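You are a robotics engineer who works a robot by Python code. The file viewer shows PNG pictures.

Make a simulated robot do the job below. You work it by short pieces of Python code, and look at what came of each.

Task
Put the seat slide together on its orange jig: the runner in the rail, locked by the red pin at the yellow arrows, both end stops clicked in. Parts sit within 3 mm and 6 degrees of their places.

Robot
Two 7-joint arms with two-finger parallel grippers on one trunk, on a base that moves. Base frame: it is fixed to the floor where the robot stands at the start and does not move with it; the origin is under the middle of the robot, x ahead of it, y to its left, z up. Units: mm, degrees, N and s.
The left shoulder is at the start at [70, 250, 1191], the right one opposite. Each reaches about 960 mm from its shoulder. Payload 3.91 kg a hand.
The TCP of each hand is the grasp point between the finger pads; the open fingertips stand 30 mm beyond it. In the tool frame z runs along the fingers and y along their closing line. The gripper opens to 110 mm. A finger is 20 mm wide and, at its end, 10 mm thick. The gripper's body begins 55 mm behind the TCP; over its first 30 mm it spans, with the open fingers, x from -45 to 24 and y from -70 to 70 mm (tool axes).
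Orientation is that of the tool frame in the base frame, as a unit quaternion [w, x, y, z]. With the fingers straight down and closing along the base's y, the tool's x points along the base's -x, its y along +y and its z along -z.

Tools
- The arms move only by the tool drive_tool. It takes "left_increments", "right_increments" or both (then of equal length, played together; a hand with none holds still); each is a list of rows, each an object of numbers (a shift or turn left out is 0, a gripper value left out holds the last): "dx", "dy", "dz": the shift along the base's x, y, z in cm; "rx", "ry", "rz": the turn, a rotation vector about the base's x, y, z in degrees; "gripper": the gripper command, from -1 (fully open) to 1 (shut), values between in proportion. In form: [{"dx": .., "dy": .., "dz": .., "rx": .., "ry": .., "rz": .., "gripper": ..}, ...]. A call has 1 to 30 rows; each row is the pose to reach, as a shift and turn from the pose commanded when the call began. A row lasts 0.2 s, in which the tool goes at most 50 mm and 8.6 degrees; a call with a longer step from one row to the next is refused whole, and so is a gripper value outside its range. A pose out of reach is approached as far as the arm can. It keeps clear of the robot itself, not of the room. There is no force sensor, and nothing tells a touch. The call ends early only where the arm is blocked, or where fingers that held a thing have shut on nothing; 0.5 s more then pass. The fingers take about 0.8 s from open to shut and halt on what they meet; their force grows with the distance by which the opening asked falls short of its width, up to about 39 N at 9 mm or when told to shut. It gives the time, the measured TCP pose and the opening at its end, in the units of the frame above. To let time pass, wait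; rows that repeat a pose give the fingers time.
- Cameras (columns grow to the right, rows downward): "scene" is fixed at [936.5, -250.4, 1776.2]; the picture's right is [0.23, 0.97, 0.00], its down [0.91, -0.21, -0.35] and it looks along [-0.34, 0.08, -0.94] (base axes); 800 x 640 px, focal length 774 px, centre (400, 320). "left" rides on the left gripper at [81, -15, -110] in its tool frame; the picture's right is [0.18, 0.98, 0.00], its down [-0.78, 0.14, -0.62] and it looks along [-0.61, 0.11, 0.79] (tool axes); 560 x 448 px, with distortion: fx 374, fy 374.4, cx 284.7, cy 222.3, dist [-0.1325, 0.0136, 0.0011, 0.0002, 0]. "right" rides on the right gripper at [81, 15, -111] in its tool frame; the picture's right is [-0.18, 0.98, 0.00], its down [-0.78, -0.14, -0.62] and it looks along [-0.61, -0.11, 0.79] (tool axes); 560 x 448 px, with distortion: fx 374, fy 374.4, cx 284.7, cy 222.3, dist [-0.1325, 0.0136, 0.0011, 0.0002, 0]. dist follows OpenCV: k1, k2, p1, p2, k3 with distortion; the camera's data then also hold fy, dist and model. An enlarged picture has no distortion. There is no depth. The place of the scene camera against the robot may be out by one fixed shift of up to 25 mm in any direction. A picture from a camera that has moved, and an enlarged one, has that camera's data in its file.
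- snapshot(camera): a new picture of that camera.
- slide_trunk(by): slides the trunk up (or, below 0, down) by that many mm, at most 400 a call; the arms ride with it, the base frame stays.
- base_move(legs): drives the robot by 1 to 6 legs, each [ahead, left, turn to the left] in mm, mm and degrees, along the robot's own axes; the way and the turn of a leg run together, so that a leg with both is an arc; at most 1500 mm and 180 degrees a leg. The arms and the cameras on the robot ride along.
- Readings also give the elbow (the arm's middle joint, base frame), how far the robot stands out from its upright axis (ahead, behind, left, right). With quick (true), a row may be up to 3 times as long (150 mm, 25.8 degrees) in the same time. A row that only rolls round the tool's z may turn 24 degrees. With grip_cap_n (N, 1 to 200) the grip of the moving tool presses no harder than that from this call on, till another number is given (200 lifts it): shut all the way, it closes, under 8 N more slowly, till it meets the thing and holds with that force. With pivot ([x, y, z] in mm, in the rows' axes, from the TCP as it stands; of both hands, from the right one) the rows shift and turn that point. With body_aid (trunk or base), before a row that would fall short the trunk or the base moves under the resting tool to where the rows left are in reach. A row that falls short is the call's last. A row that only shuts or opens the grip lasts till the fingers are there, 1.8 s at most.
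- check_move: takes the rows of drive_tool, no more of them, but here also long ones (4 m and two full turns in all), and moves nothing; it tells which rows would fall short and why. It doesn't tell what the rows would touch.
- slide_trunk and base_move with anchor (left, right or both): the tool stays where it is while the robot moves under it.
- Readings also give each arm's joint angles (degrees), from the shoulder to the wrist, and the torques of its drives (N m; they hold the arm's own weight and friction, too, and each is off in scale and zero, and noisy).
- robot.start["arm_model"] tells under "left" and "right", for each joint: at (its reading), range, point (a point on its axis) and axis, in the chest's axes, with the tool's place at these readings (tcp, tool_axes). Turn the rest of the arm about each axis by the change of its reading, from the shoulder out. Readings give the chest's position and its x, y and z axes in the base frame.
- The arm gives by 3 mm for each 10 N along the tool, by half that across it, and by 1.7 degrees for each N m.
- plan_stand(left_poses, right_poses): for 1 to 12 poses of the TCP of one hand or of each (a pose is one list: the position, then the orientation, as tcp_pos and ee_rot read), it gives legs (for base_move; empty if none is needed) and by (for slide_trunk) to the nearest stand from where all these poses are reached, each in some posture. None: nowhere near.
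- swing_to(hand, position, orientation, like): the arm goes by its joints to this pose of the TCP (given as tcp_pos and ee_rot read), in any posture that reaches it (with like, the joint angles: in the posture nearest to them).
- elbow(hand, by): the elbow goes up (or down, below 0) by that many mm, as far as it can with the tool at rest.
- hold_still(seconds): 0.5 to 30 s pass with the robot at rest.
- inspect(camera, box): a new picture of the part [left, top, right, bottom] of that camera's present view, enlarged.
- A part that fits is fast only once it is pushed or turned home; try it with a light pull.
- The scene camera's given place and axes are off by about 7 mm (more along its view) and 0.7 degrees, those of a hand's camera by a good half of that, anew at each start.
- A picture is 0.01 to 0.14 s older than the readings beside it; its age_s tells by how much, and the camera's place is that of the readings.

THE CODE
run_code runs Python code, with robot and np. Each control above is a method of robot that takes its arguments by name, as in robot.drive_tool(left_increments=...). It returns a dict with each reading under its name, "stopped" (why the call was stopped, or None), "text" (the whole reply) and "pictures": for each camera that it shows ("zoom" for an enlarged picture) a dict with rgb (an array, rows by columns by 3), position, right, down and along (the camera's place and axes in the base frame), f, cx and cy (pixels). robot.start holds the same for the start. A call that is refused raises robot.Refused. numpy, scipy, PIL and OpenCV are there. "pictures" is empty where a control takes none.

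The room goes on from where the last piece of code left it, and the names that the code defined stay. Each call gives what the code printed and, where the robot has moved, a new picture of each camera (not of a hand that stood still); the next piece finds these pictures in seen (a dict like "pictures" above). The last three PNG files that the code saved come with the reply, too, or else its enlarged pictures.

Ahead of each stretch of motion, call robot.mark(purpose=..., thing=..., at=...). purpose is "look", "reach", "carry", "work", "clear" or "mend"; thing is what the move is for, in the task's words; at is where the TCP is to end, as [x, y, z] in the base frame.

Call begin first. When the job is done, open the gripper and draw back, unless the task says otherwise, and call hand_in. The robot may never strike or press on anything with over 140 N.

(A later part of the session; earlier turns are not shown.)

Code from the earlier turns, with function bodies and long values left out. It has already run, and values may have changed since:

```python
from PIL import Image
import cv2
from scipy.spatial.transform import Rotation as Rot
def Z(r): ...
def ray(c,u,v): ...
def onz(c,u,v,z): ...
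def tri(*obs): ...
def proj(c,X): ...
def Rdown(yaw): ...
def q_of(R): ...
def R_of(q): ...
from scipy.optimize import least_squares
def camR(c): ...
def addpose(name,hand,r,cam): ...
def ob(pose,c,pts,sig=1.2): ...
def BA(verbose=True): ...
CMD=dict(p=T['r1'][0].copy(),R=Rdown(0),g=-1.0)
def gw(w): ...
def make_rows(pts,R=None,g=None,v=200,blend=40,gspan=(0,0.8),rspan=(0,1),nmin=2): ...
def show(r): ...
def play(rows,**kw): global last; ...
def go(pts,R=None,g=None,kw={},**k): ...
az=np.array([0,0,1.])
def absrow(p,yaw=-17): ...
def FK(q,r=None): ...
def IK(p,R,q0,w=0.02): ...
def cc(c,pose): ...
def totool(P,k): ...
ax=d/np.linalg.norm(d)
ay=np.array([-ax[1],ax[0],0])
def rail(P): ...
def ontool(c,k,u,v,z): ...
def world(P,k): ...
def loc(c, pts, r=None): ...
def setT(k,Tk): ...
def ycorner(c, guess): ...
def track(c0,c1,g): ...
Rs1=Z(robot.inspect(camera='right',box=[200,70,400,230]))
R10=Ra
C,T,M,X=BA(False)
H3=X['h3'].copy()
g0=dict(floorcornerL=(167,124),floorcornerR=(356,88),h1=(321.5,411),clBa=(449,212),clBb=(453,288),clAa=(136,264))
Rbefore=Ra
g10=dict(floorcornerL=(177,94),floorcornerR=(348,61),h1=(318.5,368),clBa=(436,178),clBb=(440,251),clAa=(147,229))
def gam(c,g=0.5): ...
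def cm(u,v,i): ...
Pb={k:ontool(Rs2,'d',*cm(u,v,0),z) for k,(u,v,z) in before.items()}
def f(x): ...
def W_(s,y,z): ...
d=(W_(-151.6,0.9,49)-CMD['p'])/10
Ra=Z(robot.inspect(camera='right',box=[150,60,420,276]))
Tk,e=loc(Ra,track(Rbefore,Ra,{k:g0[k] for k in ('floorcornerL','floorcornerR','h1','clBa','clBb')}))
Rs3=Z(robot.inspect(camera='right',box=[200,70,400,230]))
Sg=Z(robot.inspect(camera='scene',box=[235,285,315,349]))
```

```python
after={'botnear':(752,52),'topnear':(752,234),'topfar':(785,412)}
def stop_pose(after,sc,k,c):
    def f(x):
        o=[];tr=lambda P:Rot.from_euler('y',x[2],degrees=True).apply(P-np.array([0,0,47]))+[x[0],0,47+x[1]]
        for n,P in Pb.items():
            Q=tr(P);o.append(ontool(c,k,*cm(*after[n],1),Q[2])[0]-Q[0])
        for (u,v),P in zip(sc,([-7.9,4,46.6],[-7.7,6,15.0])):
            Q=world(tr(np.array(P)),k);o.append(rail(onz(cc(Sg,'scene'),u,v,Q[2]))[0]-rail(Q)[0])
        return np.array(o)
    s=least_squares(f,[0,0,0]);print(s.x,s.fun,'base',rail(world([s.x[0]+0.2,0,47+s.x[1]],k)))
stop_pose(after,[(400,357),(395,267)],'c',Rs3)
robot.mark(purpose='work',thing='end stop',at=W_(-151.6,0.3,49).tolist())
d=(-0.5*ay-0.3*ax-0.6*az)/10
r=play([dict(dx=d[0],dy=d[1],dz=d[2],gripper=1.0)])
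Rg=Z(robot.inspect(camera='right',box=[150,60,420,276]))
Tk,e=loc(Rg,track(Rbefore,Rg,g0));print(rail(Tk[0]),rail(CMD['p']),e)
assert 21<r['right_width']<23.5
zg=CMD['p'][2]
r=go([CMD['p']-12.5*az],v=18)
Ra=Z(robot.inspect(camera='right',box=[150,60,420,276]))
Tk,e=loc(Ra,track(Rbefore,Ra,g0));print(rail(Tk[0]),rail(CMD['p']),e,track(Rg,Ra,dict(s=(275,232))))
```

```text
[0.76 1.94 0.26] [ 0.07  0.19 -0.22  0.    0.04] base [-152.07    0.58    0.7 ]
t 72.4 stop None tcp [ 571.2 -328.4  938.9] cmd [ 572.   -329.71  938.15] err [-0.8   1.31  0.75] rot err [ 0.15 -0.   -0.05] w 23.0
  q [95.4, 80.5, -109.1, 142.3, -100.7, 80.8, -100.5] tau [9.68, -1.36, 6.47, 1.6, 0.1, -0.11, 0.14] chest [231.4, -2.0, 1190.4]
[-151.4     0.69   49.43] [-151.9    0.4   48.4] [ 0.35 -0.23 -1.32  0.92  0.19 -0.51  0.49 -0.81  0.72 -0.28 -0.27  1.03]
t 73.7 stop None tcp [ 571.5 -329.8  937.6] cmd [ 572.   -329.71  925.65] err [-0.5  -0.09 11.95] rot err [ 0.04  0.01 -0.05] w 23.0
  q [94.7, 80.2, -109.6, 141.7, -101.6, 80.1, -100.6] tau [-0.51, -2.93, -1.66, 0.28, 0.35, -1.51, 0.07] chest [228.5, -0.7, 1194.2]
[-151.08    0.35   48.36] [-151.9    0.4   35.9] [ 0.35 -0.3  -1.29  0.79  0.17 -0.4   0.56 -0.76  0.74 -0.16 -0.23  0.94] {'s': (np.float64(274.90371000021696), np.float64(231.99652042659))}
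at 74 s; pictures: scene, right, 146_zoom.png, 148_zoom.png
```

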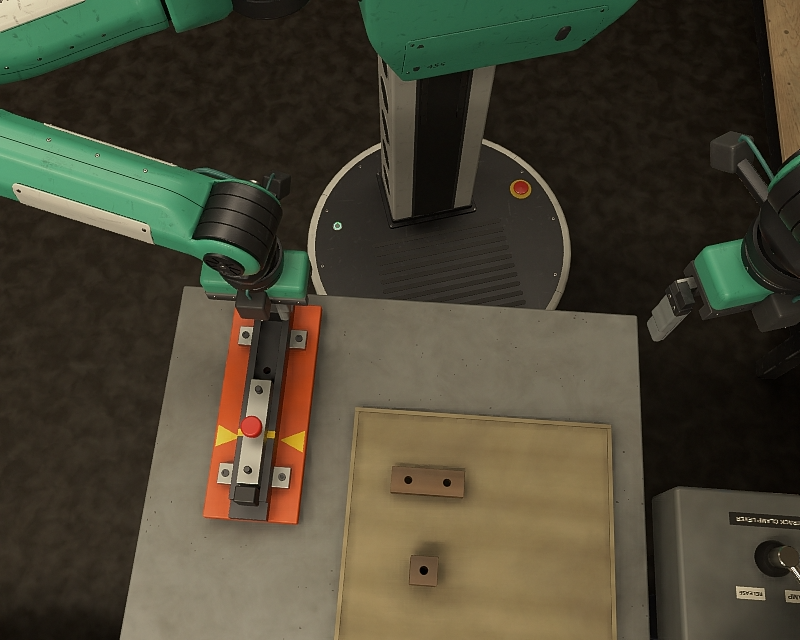

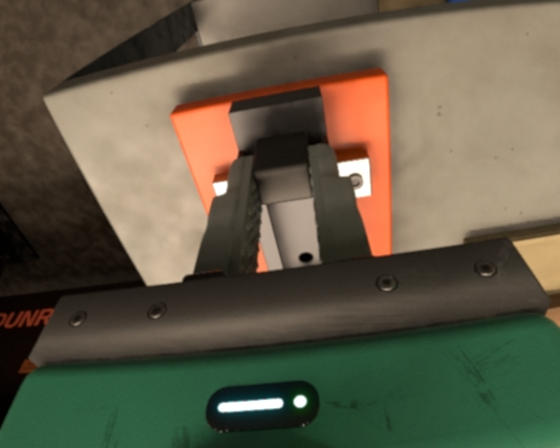

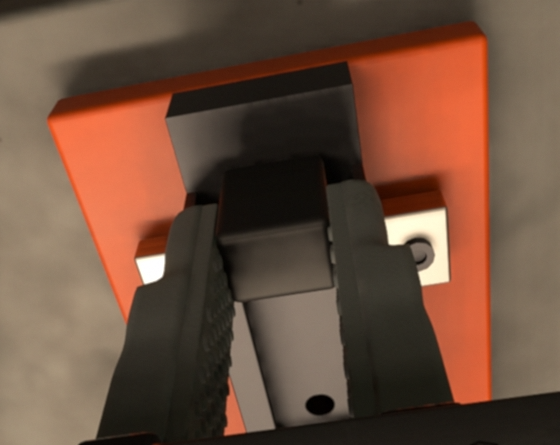

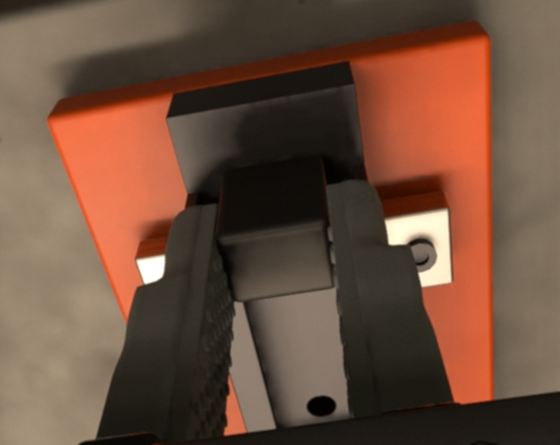

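```python
p=CMD['p'].copy();p[2]=zg+2.6
robot.mark(purpose='work',thing='end stop',at=p.tolist())
r=go([p],v=25)
Ra=Z(robot.inspect(camera='right',box=[150,60,420,276]))
Tk,e=loc(Ra,track(Rbefore,Ra,g0));print(rail(Tk[0]),rail(CMD['p']),e,track(Rg,Ra,dict(s=(275,232))))
```

```text
t 75.1 stop None tcp [ 571.2 -329.3  941.3] cmd [ 572.   -329.71  940.75] err [-0.8   0.41  0.55] rot err [ 0.14 -0.12 -0.05] w 23.0
  q [94.9, 80.6, -108.9, 142.4, -101.2, 80.7, -100.4] tau [9.93, -0.57, 6.74, 2.36, 0.47, 0.06, 0.11] chest [231.5, -1.1, 1194.8]
[-151.67    0.46   51.19] [-151.9    0.4   51. ] [ 0.43 -0.32 -1.38  1.07  0.21 -0.61  0.54 -0.88  0.72 -0.32 -0.28  0.97] {'s': (np.float64(275.5435812473297), np.float64(231.97954181022942))}
at 75 s; pictures: scene, right, 151_zoom.png
```

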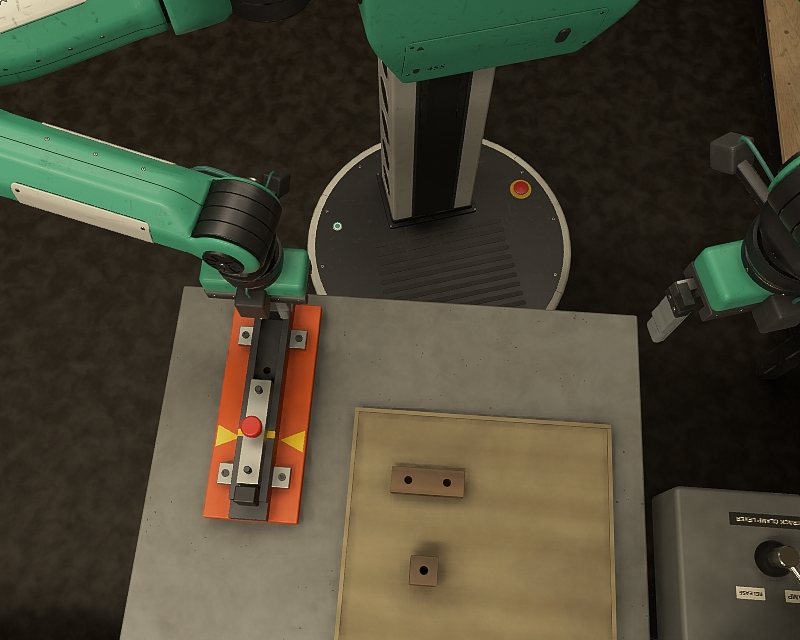

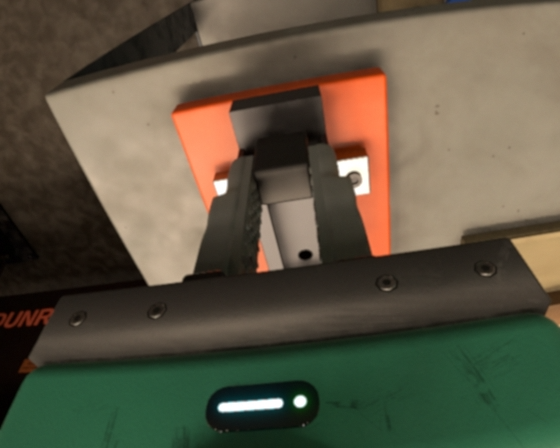

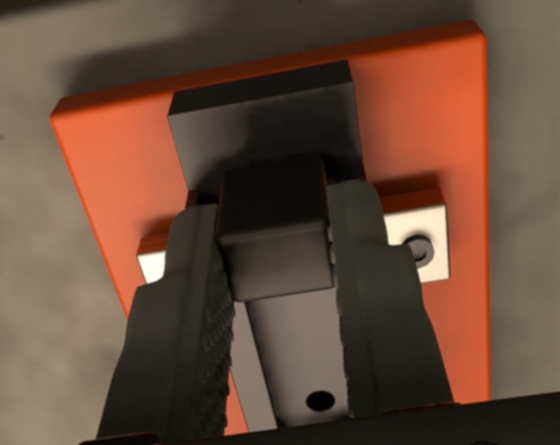

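```python
robot.mark(purpose='work',thing='end stop',at=W_(-151.1,0.3,48.4).tolist())
r=go([W_(-151.6,0.9,76)],v=45)
r=go([W_(-151.4,0.3,72),W_(-151.4,0.3,62.5)],v=30,blend=2)
Ra=Z(robot.inspect(camera='right',box=[150,60,420,276]))
Tk,e=loc(Ra,track(R10,Ra,g10));setT('c',Tk);print(rail(Tk[0]),totool(X['h0'],'c'),e,track(Rg,Ra,dict(s=(275,232))))
```

```text
t 76.3 stop None tcp [ 573.  -329.6  967.3] cmd [ 572.44 -329.31  965.75] err [ 0.56 -0.29  1.55] rot err [ 0.15 -0.   -0.05] w 23.0
  q [97.4, 81.1, -105.9, 142.9, -96.4, 83.8, -101.0] tau [9.77, -1.81, 6.99, 0.6, 0.04, 0.0, 0.15] chest [231.4, -1.1, 1194.8]
t 77.4 stop None tcp [ 572.2 -330.2  951.5] cmd [ 572.45 -329.95  952.25] err [-0.25 -0.25 -0.75] rot err [ 0.15 -0.   -0.05] w 23.0
  q [95.4, 80.8, -107.0, 142.5, -99.0, 82.1, -100.8] tau [9.59, -1.29, 6.8, 1.09, -0.02, -0.09, 0.17] chest [231.3, -1.2, 1194.8]
[-150.86    0.44   62.49] [ 1.13 -0.41 62.5 ] [-0.04  0.25 -0.38  0.75  0.44  0.05  0.04 -0.51  0.84 -0.49 -0.65 -0.04] {'s': (np.float64(275.1323327422142), np.float64(232.03112693689764))}
at 77 s; pictures: scene, right, 155_zoom.png
```

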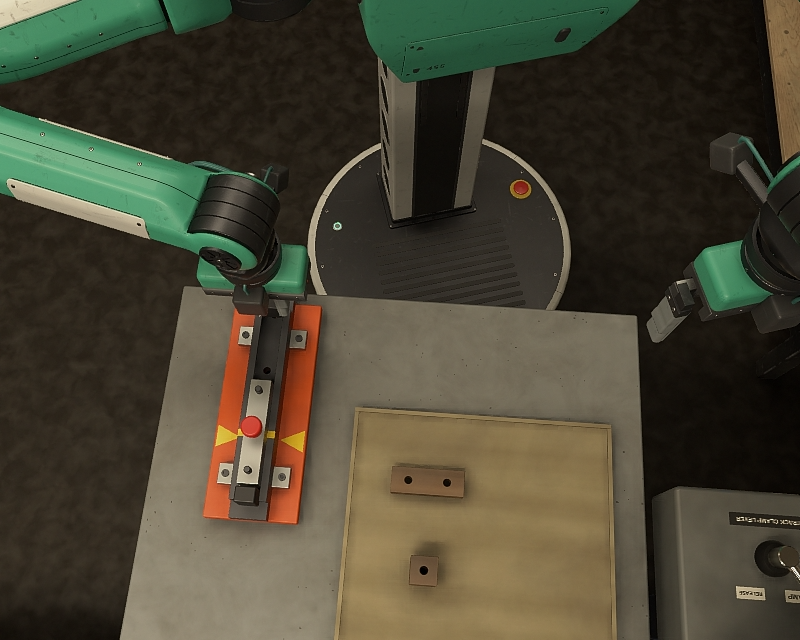

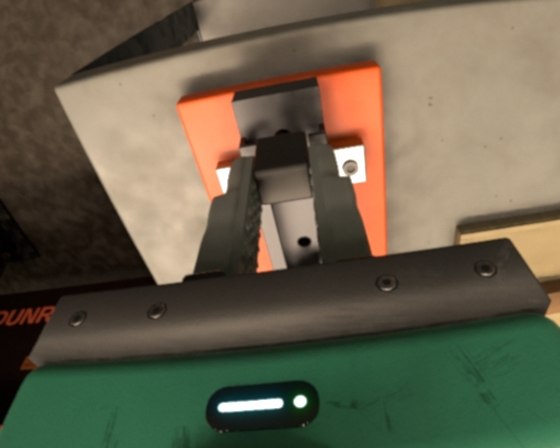

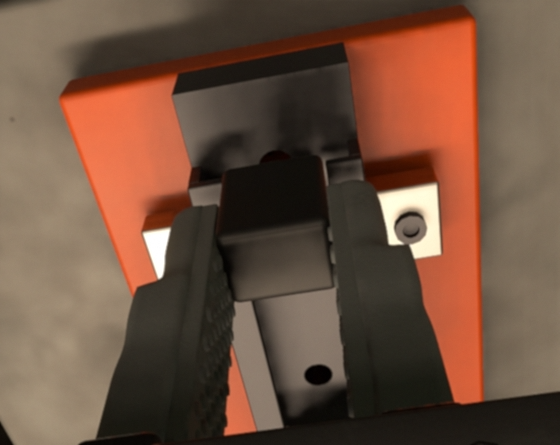

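```python
def meas():
    global Ra
    Ra=Z(robot.inspect(camera='right',box=[150,60,420,276]))
    Tk,e=loc(Ra,track(Rbefore,Ra,g0));print('  true',rail(Tk[0]),'cmd',rail(CMD['p']),np.abs(e).max().round(1),np.array(track(Rg,Ra,dict(s=(275,232)))['s']));return rail(Tk[0])
r=go([W_(-151.4,0.2,35.5)],v=22)
m0=meas()
assert m0[2]<49
r=go([W_(-151.4,0.3,49.2)],v=20)
m1=meas()
if m1[2]<m0[2]+0.35:
    r=go([W_(-151.4,0.3,50.6)],v=6)
    m2=meas()
```

```text
t 79.6 stop None tcp [ 572.  -329.5  937.8] cmd [ 572.42 -330.04  925.25] err [-0.42  0.54 12.55] rot err [-0.07  0.03 -0.05] w 23.0
  q [93.0, 80.2, -107.8, 141.6, -101.7, 80.5, -100.7] tau [-0.45, -2.81, -1.53, -1.03, -0.26, -1.87, 0.06] chest [229.6, -0.8, 1194.9]
  true [-151.08    0.47   48.38] cmd [-151.4    0.2   35.5] 1.5 [275.52 231.96]
t 81.0 stop None tcp [ 572.1 -329.6  937.8] cmd [ 572.45 -329.95  938.95] err [-0.35  0.35 -1.15] rot err [ 0.06  0.13 -0.05] w 23.0
  q [92.9, 80.5, -107.4, 142.1, -101.6, 80.7, -100.5] tau [10.98, -0.36, 8.52, 2.12, -0.05, -0.15, 0.16] chest [231.8, -1.7, 1193.3]
  true [-150.98    0.36   48.42] cmd [-151.4    0.3   49.2] 1.4 [276.07 232.03]
t 81.5 stop None tcp [ 572.1 -329.6  937.8] cmd [ 572.45 -329.95  940.35] err [-0.35  0.35 -2.55] rot err [ 0.06  0.13 -0.05] w 23.0
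  q [92.9, 80.5, -107.4, 142.1, -101.6, 80.7, -100.4] tau [12.64, -0.55, 9.48, 2.19, -0.09, -0.07, 0.19] chest [232.0, -1.9, 1193.5]
  true [-150.97    0.35   48.4 ] cmd [-151.4    0.3   50.6] 1.4 [276.2  232.04]
at 82 s; pictures: scene, right, 158_zoom.png, 160_zoom.png, 162_zoom.png
```

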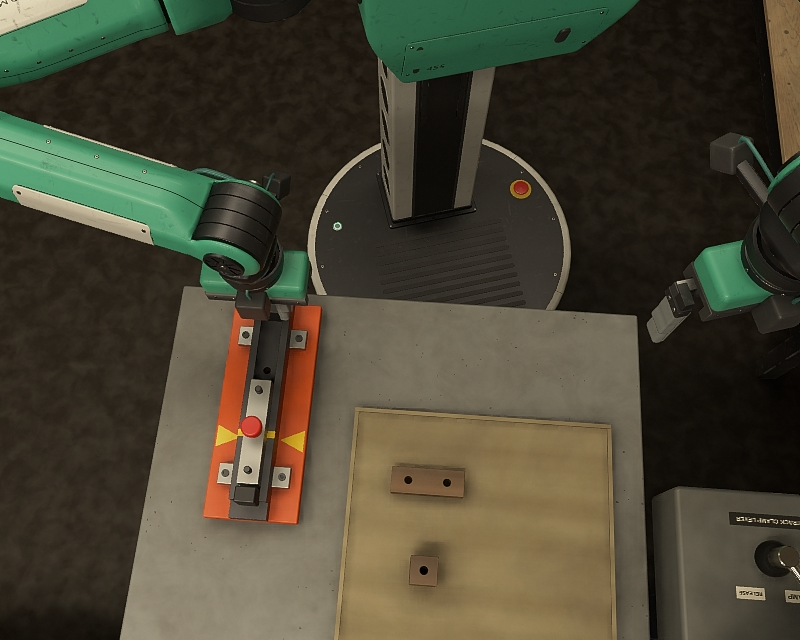

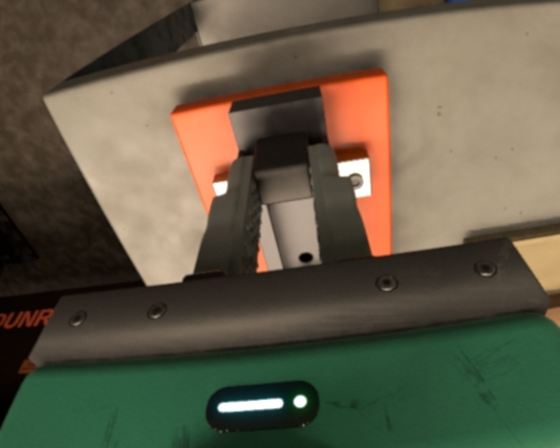

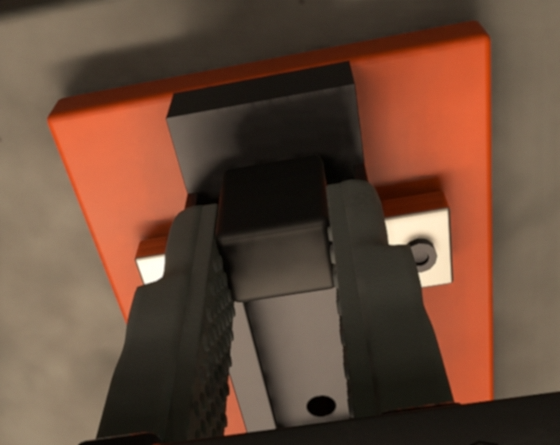

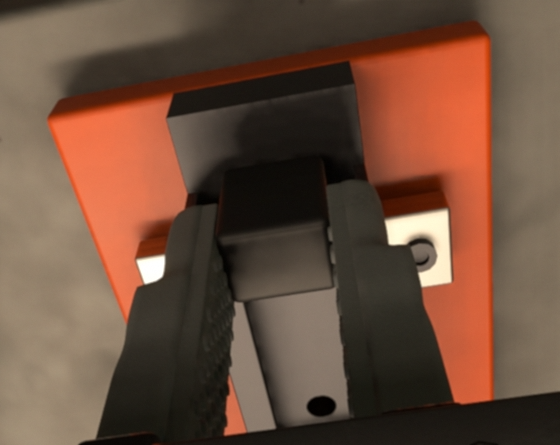

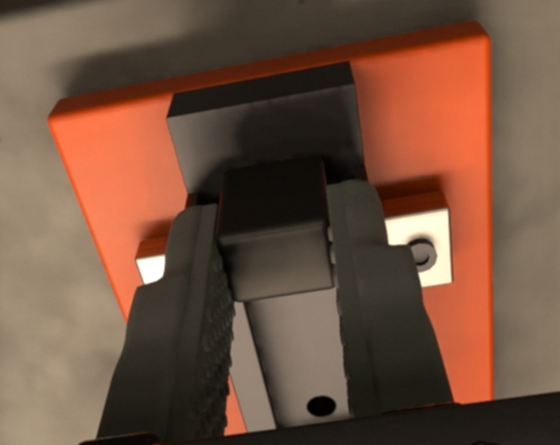

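```python
r=go([W_(-151.4,0.3,52.3)],v=6)
m3=meas()
```

```text
t 82.2 stop None tcp [ 571.6 -329.5  941.3] cmd [ 572.45 -329.95  942.05] err [-0.85  0.45 -0.75] rot err [ 0.04  0.01 -0.05] w 23.0
  q [93.2, 80.5, -107.0, 142.2, -101.1, 81.0, -100.5] tau [10.28, -0.19, 6.71, 1.32, 0.11, -0.15, 0.08] chest [231.6, -1.5, 1193.8]
  true [-150.72    0.83   52.1 ] cmd [-151.4    0.3   52.3] 1.4 [276.12 232.03]
at 82 s; pictures: scene, right, 165_zoom.png
```

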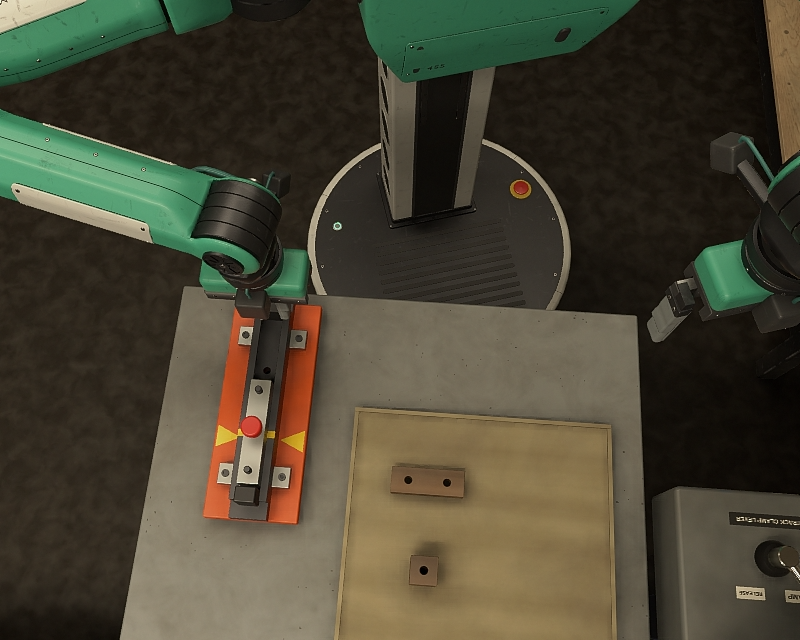

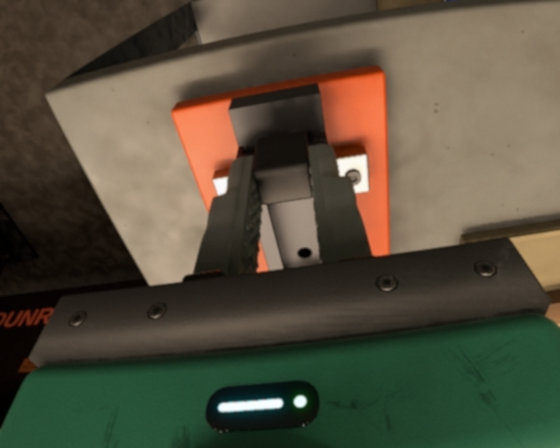

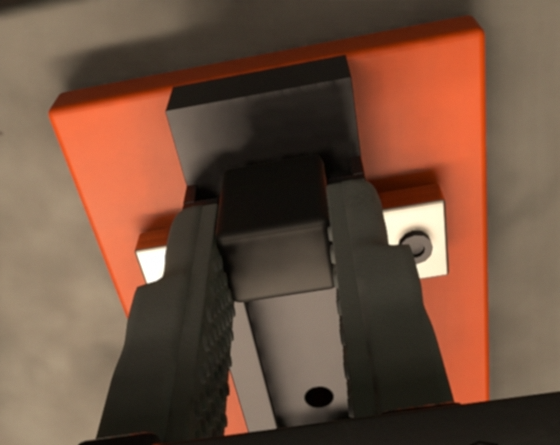

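```python
robot.mark(purpose='work',thing='end stop',at=W_(-151.1,0.3,48.4).tolist())
r=go([W_(-151.6,0.9,76)],v=45)
r=go([W_(-151.4,0.3,72),W_(-151.4,0.3,62.5)],v=30,blend=2)
Rc=Z(robot.inspect(camera='right',box=[150,60,420,276]))
Tk,e=loc(Rc,track(R10,Rc,g10));setT('c',Tk);h=totool(X['h0'],'c');print(rail(Tk[0]),h,np.abs(e).max())
assert abs(h[0]-1.0)<0.6 and abs(h[1])<0.65
r=go([W_(-151.4,0.2,35.5)],v=22)
m0=meas()
assert m0[2]<49
r=go([W_(-151.4,0.3,49.2)],v=18)
m1=meas()
```

```text
t 83.3 stop None tcp [ 571.8 -328.1  965.2] cmd [ 572.44 -329.31  965.75] err [-0.64  1.21 -0.55] rot err [ 0.15 -0.   -0.05] w 23.0
  q [95.6, 81.0, -104.2, 142.8, -96.7, 83.9, -100.9] tau [9.87, -0.85, 6.94, 0.8, 0.08, 0.01, 0.1] chest [231.8, -1.6, 1193.6]
t 84.4 stop None tcp [ 571.6 -329.8  951.4] cmd [ 572.45 -329.95  952.25] err [-0.85  0.15 -0.85] rot err [ 0.15 -0.   -0.05] w 23.0
  q [93.7, 81.0, -105.3, 142.5, -99.2, 82.4, -100.9] tau [9.58, -0.13, 6.93, 1.32, 0.02, -0.13, 0.09] chest [231.7, -1.6, 1193.6]
[-151.34    0.05   62.02] [ 0.64 -0.01 62.03] 0.780271841217484
t 86.7 stop None tcp [ 572.  -328.5  938.3] cmd [ 572.42 -330.04  925.25] err [-0.42  1.54 13.05] rot err [-0.09 -0.08 -0.05] w 23.0
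  q [97.7, 80.2, -112.0, 141.8, -100.9, 80.1, -100.6] tau [-0.88, -3.49, -1.8, -0.14, 0.14, -1.83, 0.12] chest [230.2, -1.0, 1190.8]
  true [-151.17    0.45   48.37] cmd [-151.4    0.2   35.5] 1.5 [276.2  232.07]
t 88.2 stop None tcp [ 572.  -328.6  938.3] cmd [ 572.45 -329.95  938.95] err [-0.45  1.35 -0.65] rot err [ 0.04  0.01 -0.05] w 23.0
  q [97.7, 80.3, -111.6, 142.2, -100.8, 80.4, -100.4] tau [11.17, -1.19, 8.69, 1.52, -0.22, -0.32, 0.17] chest [231.3, -2.7, 1189.4]
  true [-151.06    0.34   48.39] cmd [-151.4    0.3   49.2] 1.5 [276.65 231.96]
at 88 s; pictures: scene, right, 169_zoom.png, 171_zoom.png, 173_zoom.png
```

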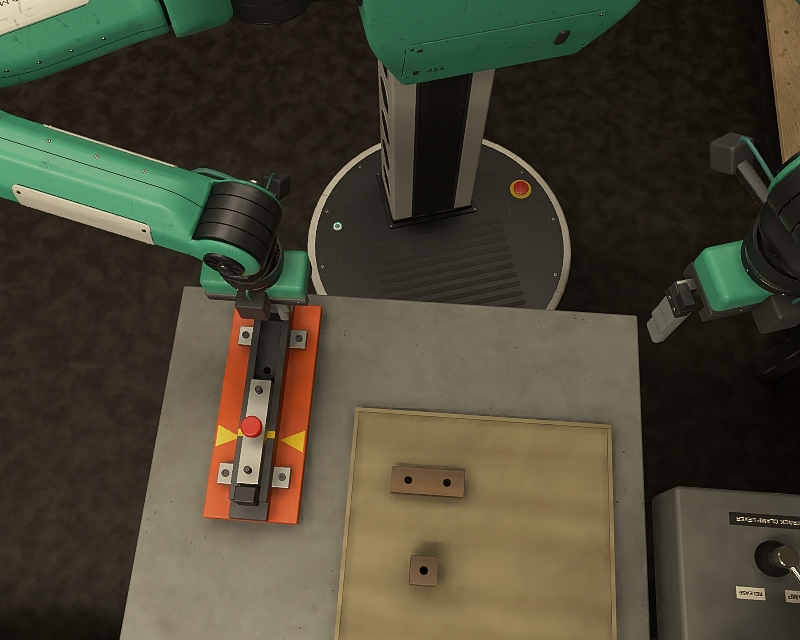

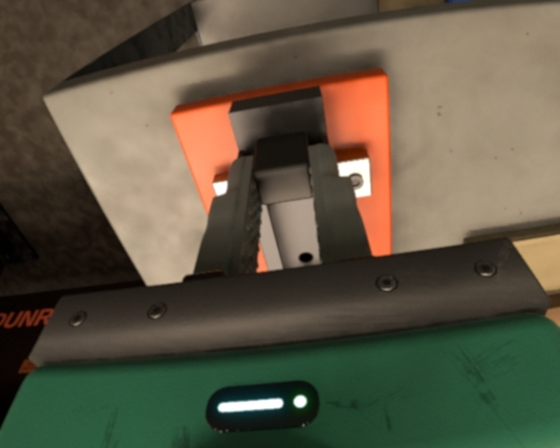

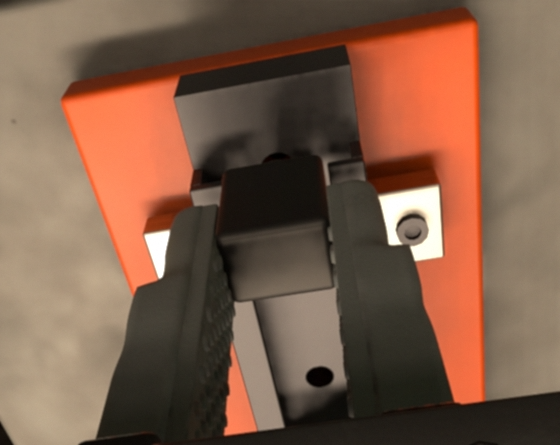

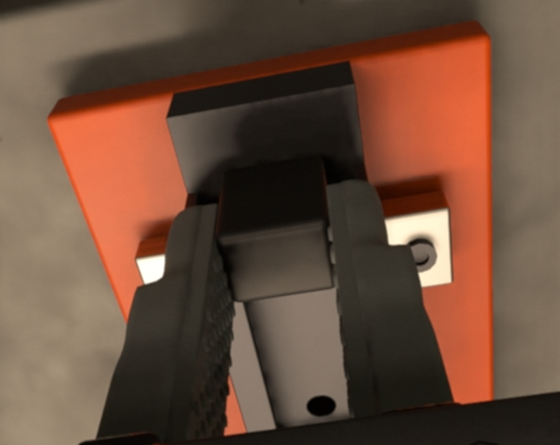

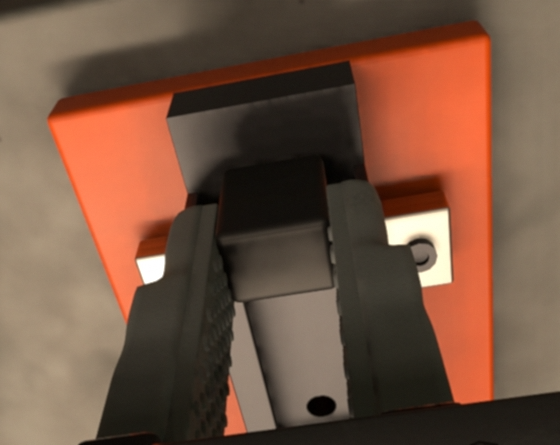

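```python
End=np.array([580,-365,1075.])
robot.mark(purpose='clear',thing='end stop',at=End.tolist())
r=play([dict(dz=-0.08,gripper=gw(45))])
rows=make_rows([CMD['p']+az*60+np.array([3,-1,0]),End],g=-1.0,v=150,blend=30,gspan=(0.2,1))
print(robot.check_move(right_increments=rows)['text'])
r=play(rows)
Fa=Z(robot.inspect(camera='scene',box=[180,280,360,424]))
Fb=Z(robot.inspect(camera='scene',box=[170,400,350,544]))
Fc=Z(robot.inspect(camera='right',box=[210,50,480,266]))
```

```text
t 88.8 stop None tcp [ 572.5 -328.3  938.7] cmd [ 572.45 -329.95  938.15] err [0.05 1.65 0.55] rot err [ 0.04  0.01 -0.05] w 44.7
  q [97.6, 80.3, -111.6, 142.2, -100.8, 80.3, -100.4] tau [10.16, -1.03, 6.75, 1.25, 0.12, -0.13, 0.08] chest [231.5, -2.4, 1189.7]
every row is in reach
t 90.8 stop None tcp [ 581.  -364.  1076.2] cmd [ 580. -365. 1075.] err [1.  1.  1.2] rot err [0.4  0.07 0.07] w 109.7
  q [110.2, 85.3, -95.2, 138.6, -77.7, 98.3, -109.0] tau [8.36, -5.29, 7.18, -1.97, -0.01, 0.01, 0.15] chest [231.3, -2.5, 1189.6]
at 91 s; pictures: scene, right, 178_zoom.png, 179_zoom.png, 180_zoom.png
```

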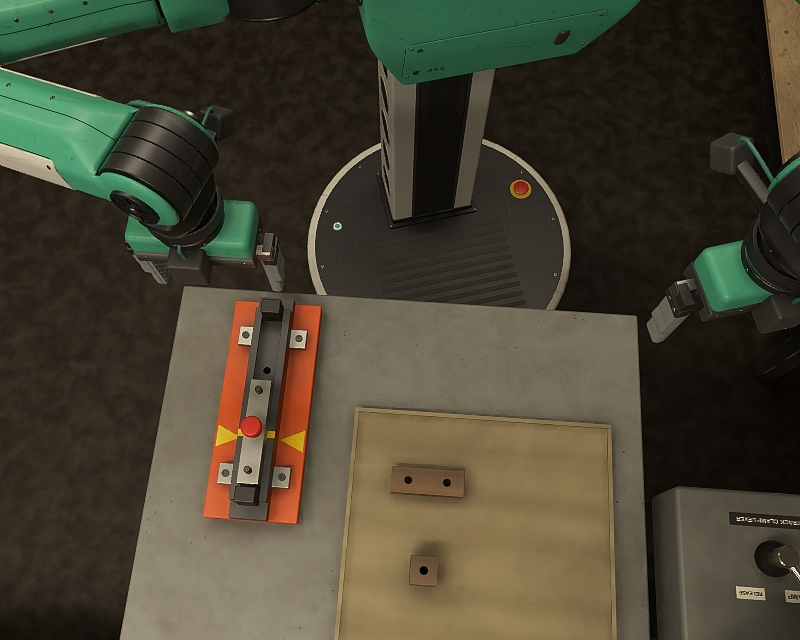

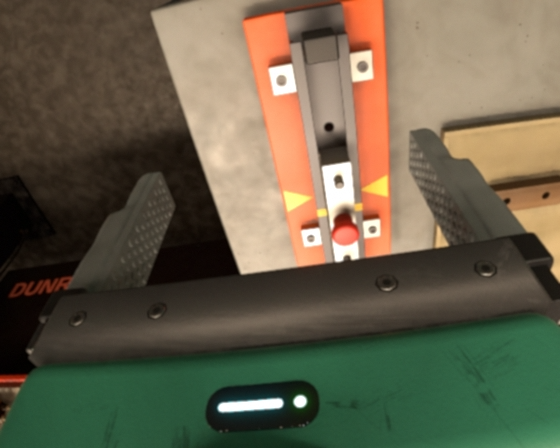

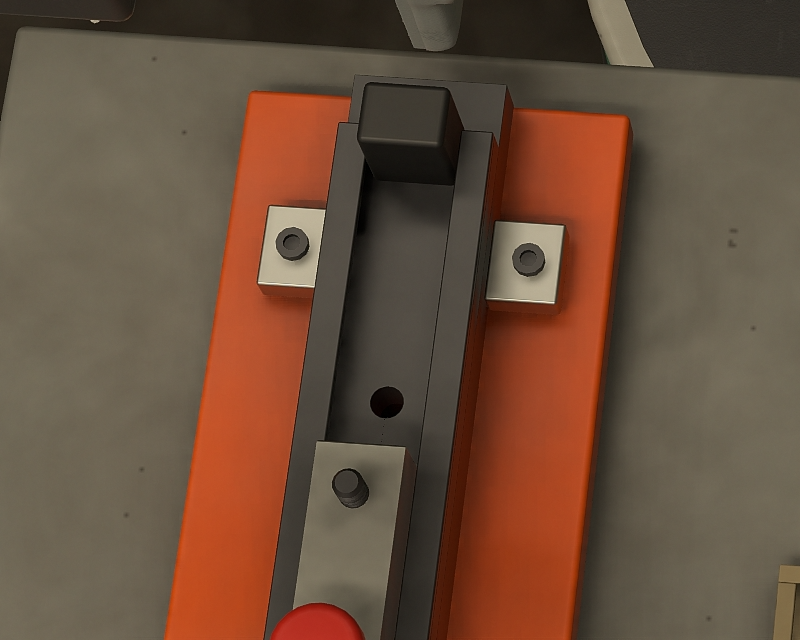

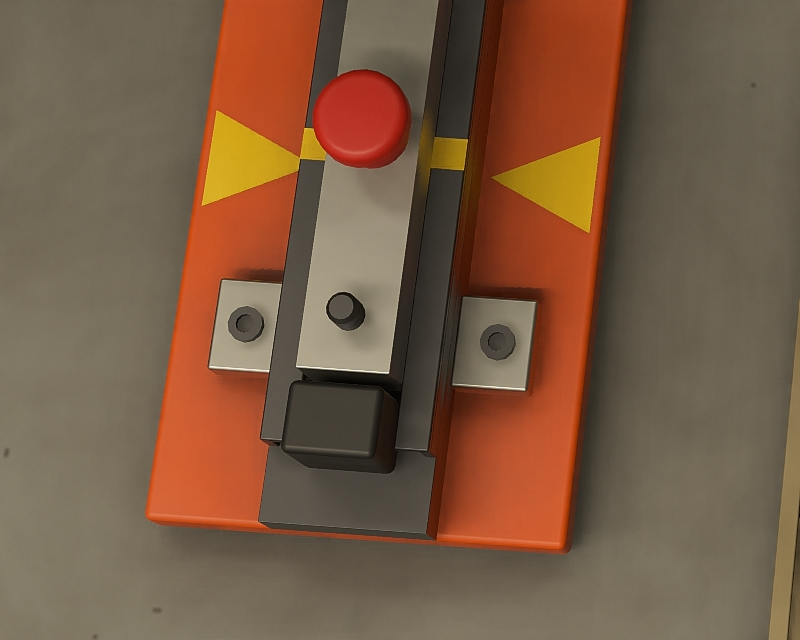

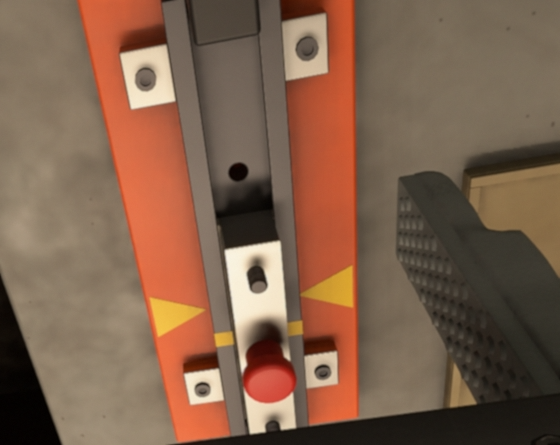

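```python
Tk,e=loc(Fc,dict(h1=(238,172),arrowLtop=(149,297),arrowLbot=(158,338),arrowRtop=(353,264),arrowRbot=(354,309),clAa=(120,53),clBa=(326,12),clBb=(328,72)));setT('f',Tk);print(np.abs(e).max())
print('pin top',rail(tri((cc(Fc,'f'),270,381),(cc(Fb,'scene'),360,115))[0]))
print('runner front',[rail(tri((cc(Fc,'f'),*a),(cc(Fa,'scene'),*b))[0]) for a,b in [((224,250),(317,441)),((279,239),(406,447))]])
print('far stop',rail(onz(cc(Fb,'scene'),333,418,H3[2]+32.6)),rail(X['h4']),'near stop',rail(onz(cc(Fa,'scene'),403,113,H3[2]+32.6)),rail(X['h0']))
Fd=Z(robot.inspect(camera='right',box=[295,185,395,265]))
Fe=Z(robot.inspect(camera='right',box=[270,5,370,85]))
```

```text
1.625685243132466
pin top [-0.68  0.44 50.35]
runner front [array([-59.56, -11.11,  30.09]), array([-59.84,  12.28,  29.11])]
far stop [71.81  0.3  32.6 ] [71.9   0.03 -0.01] near stop [-151.84    0.45   32.6 ] [-151.77    0.19   -0.01]
at 91 s; pictures: 182_zoom.png, 183_zoom.png
```

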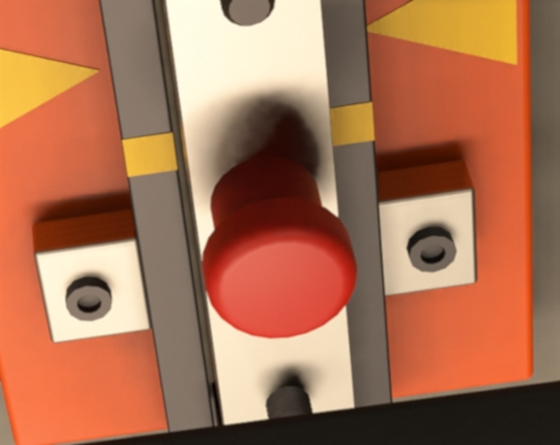

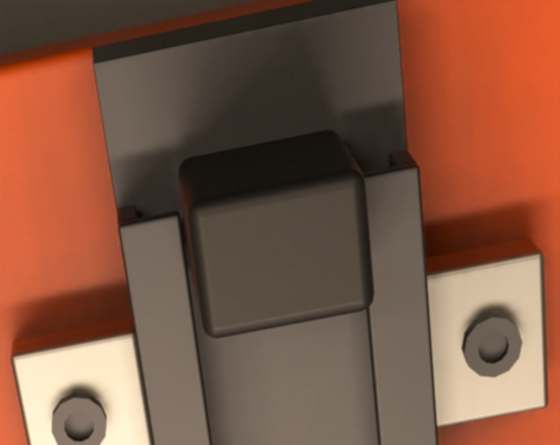

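Request:
hand_in()

```text
Handed in.
```

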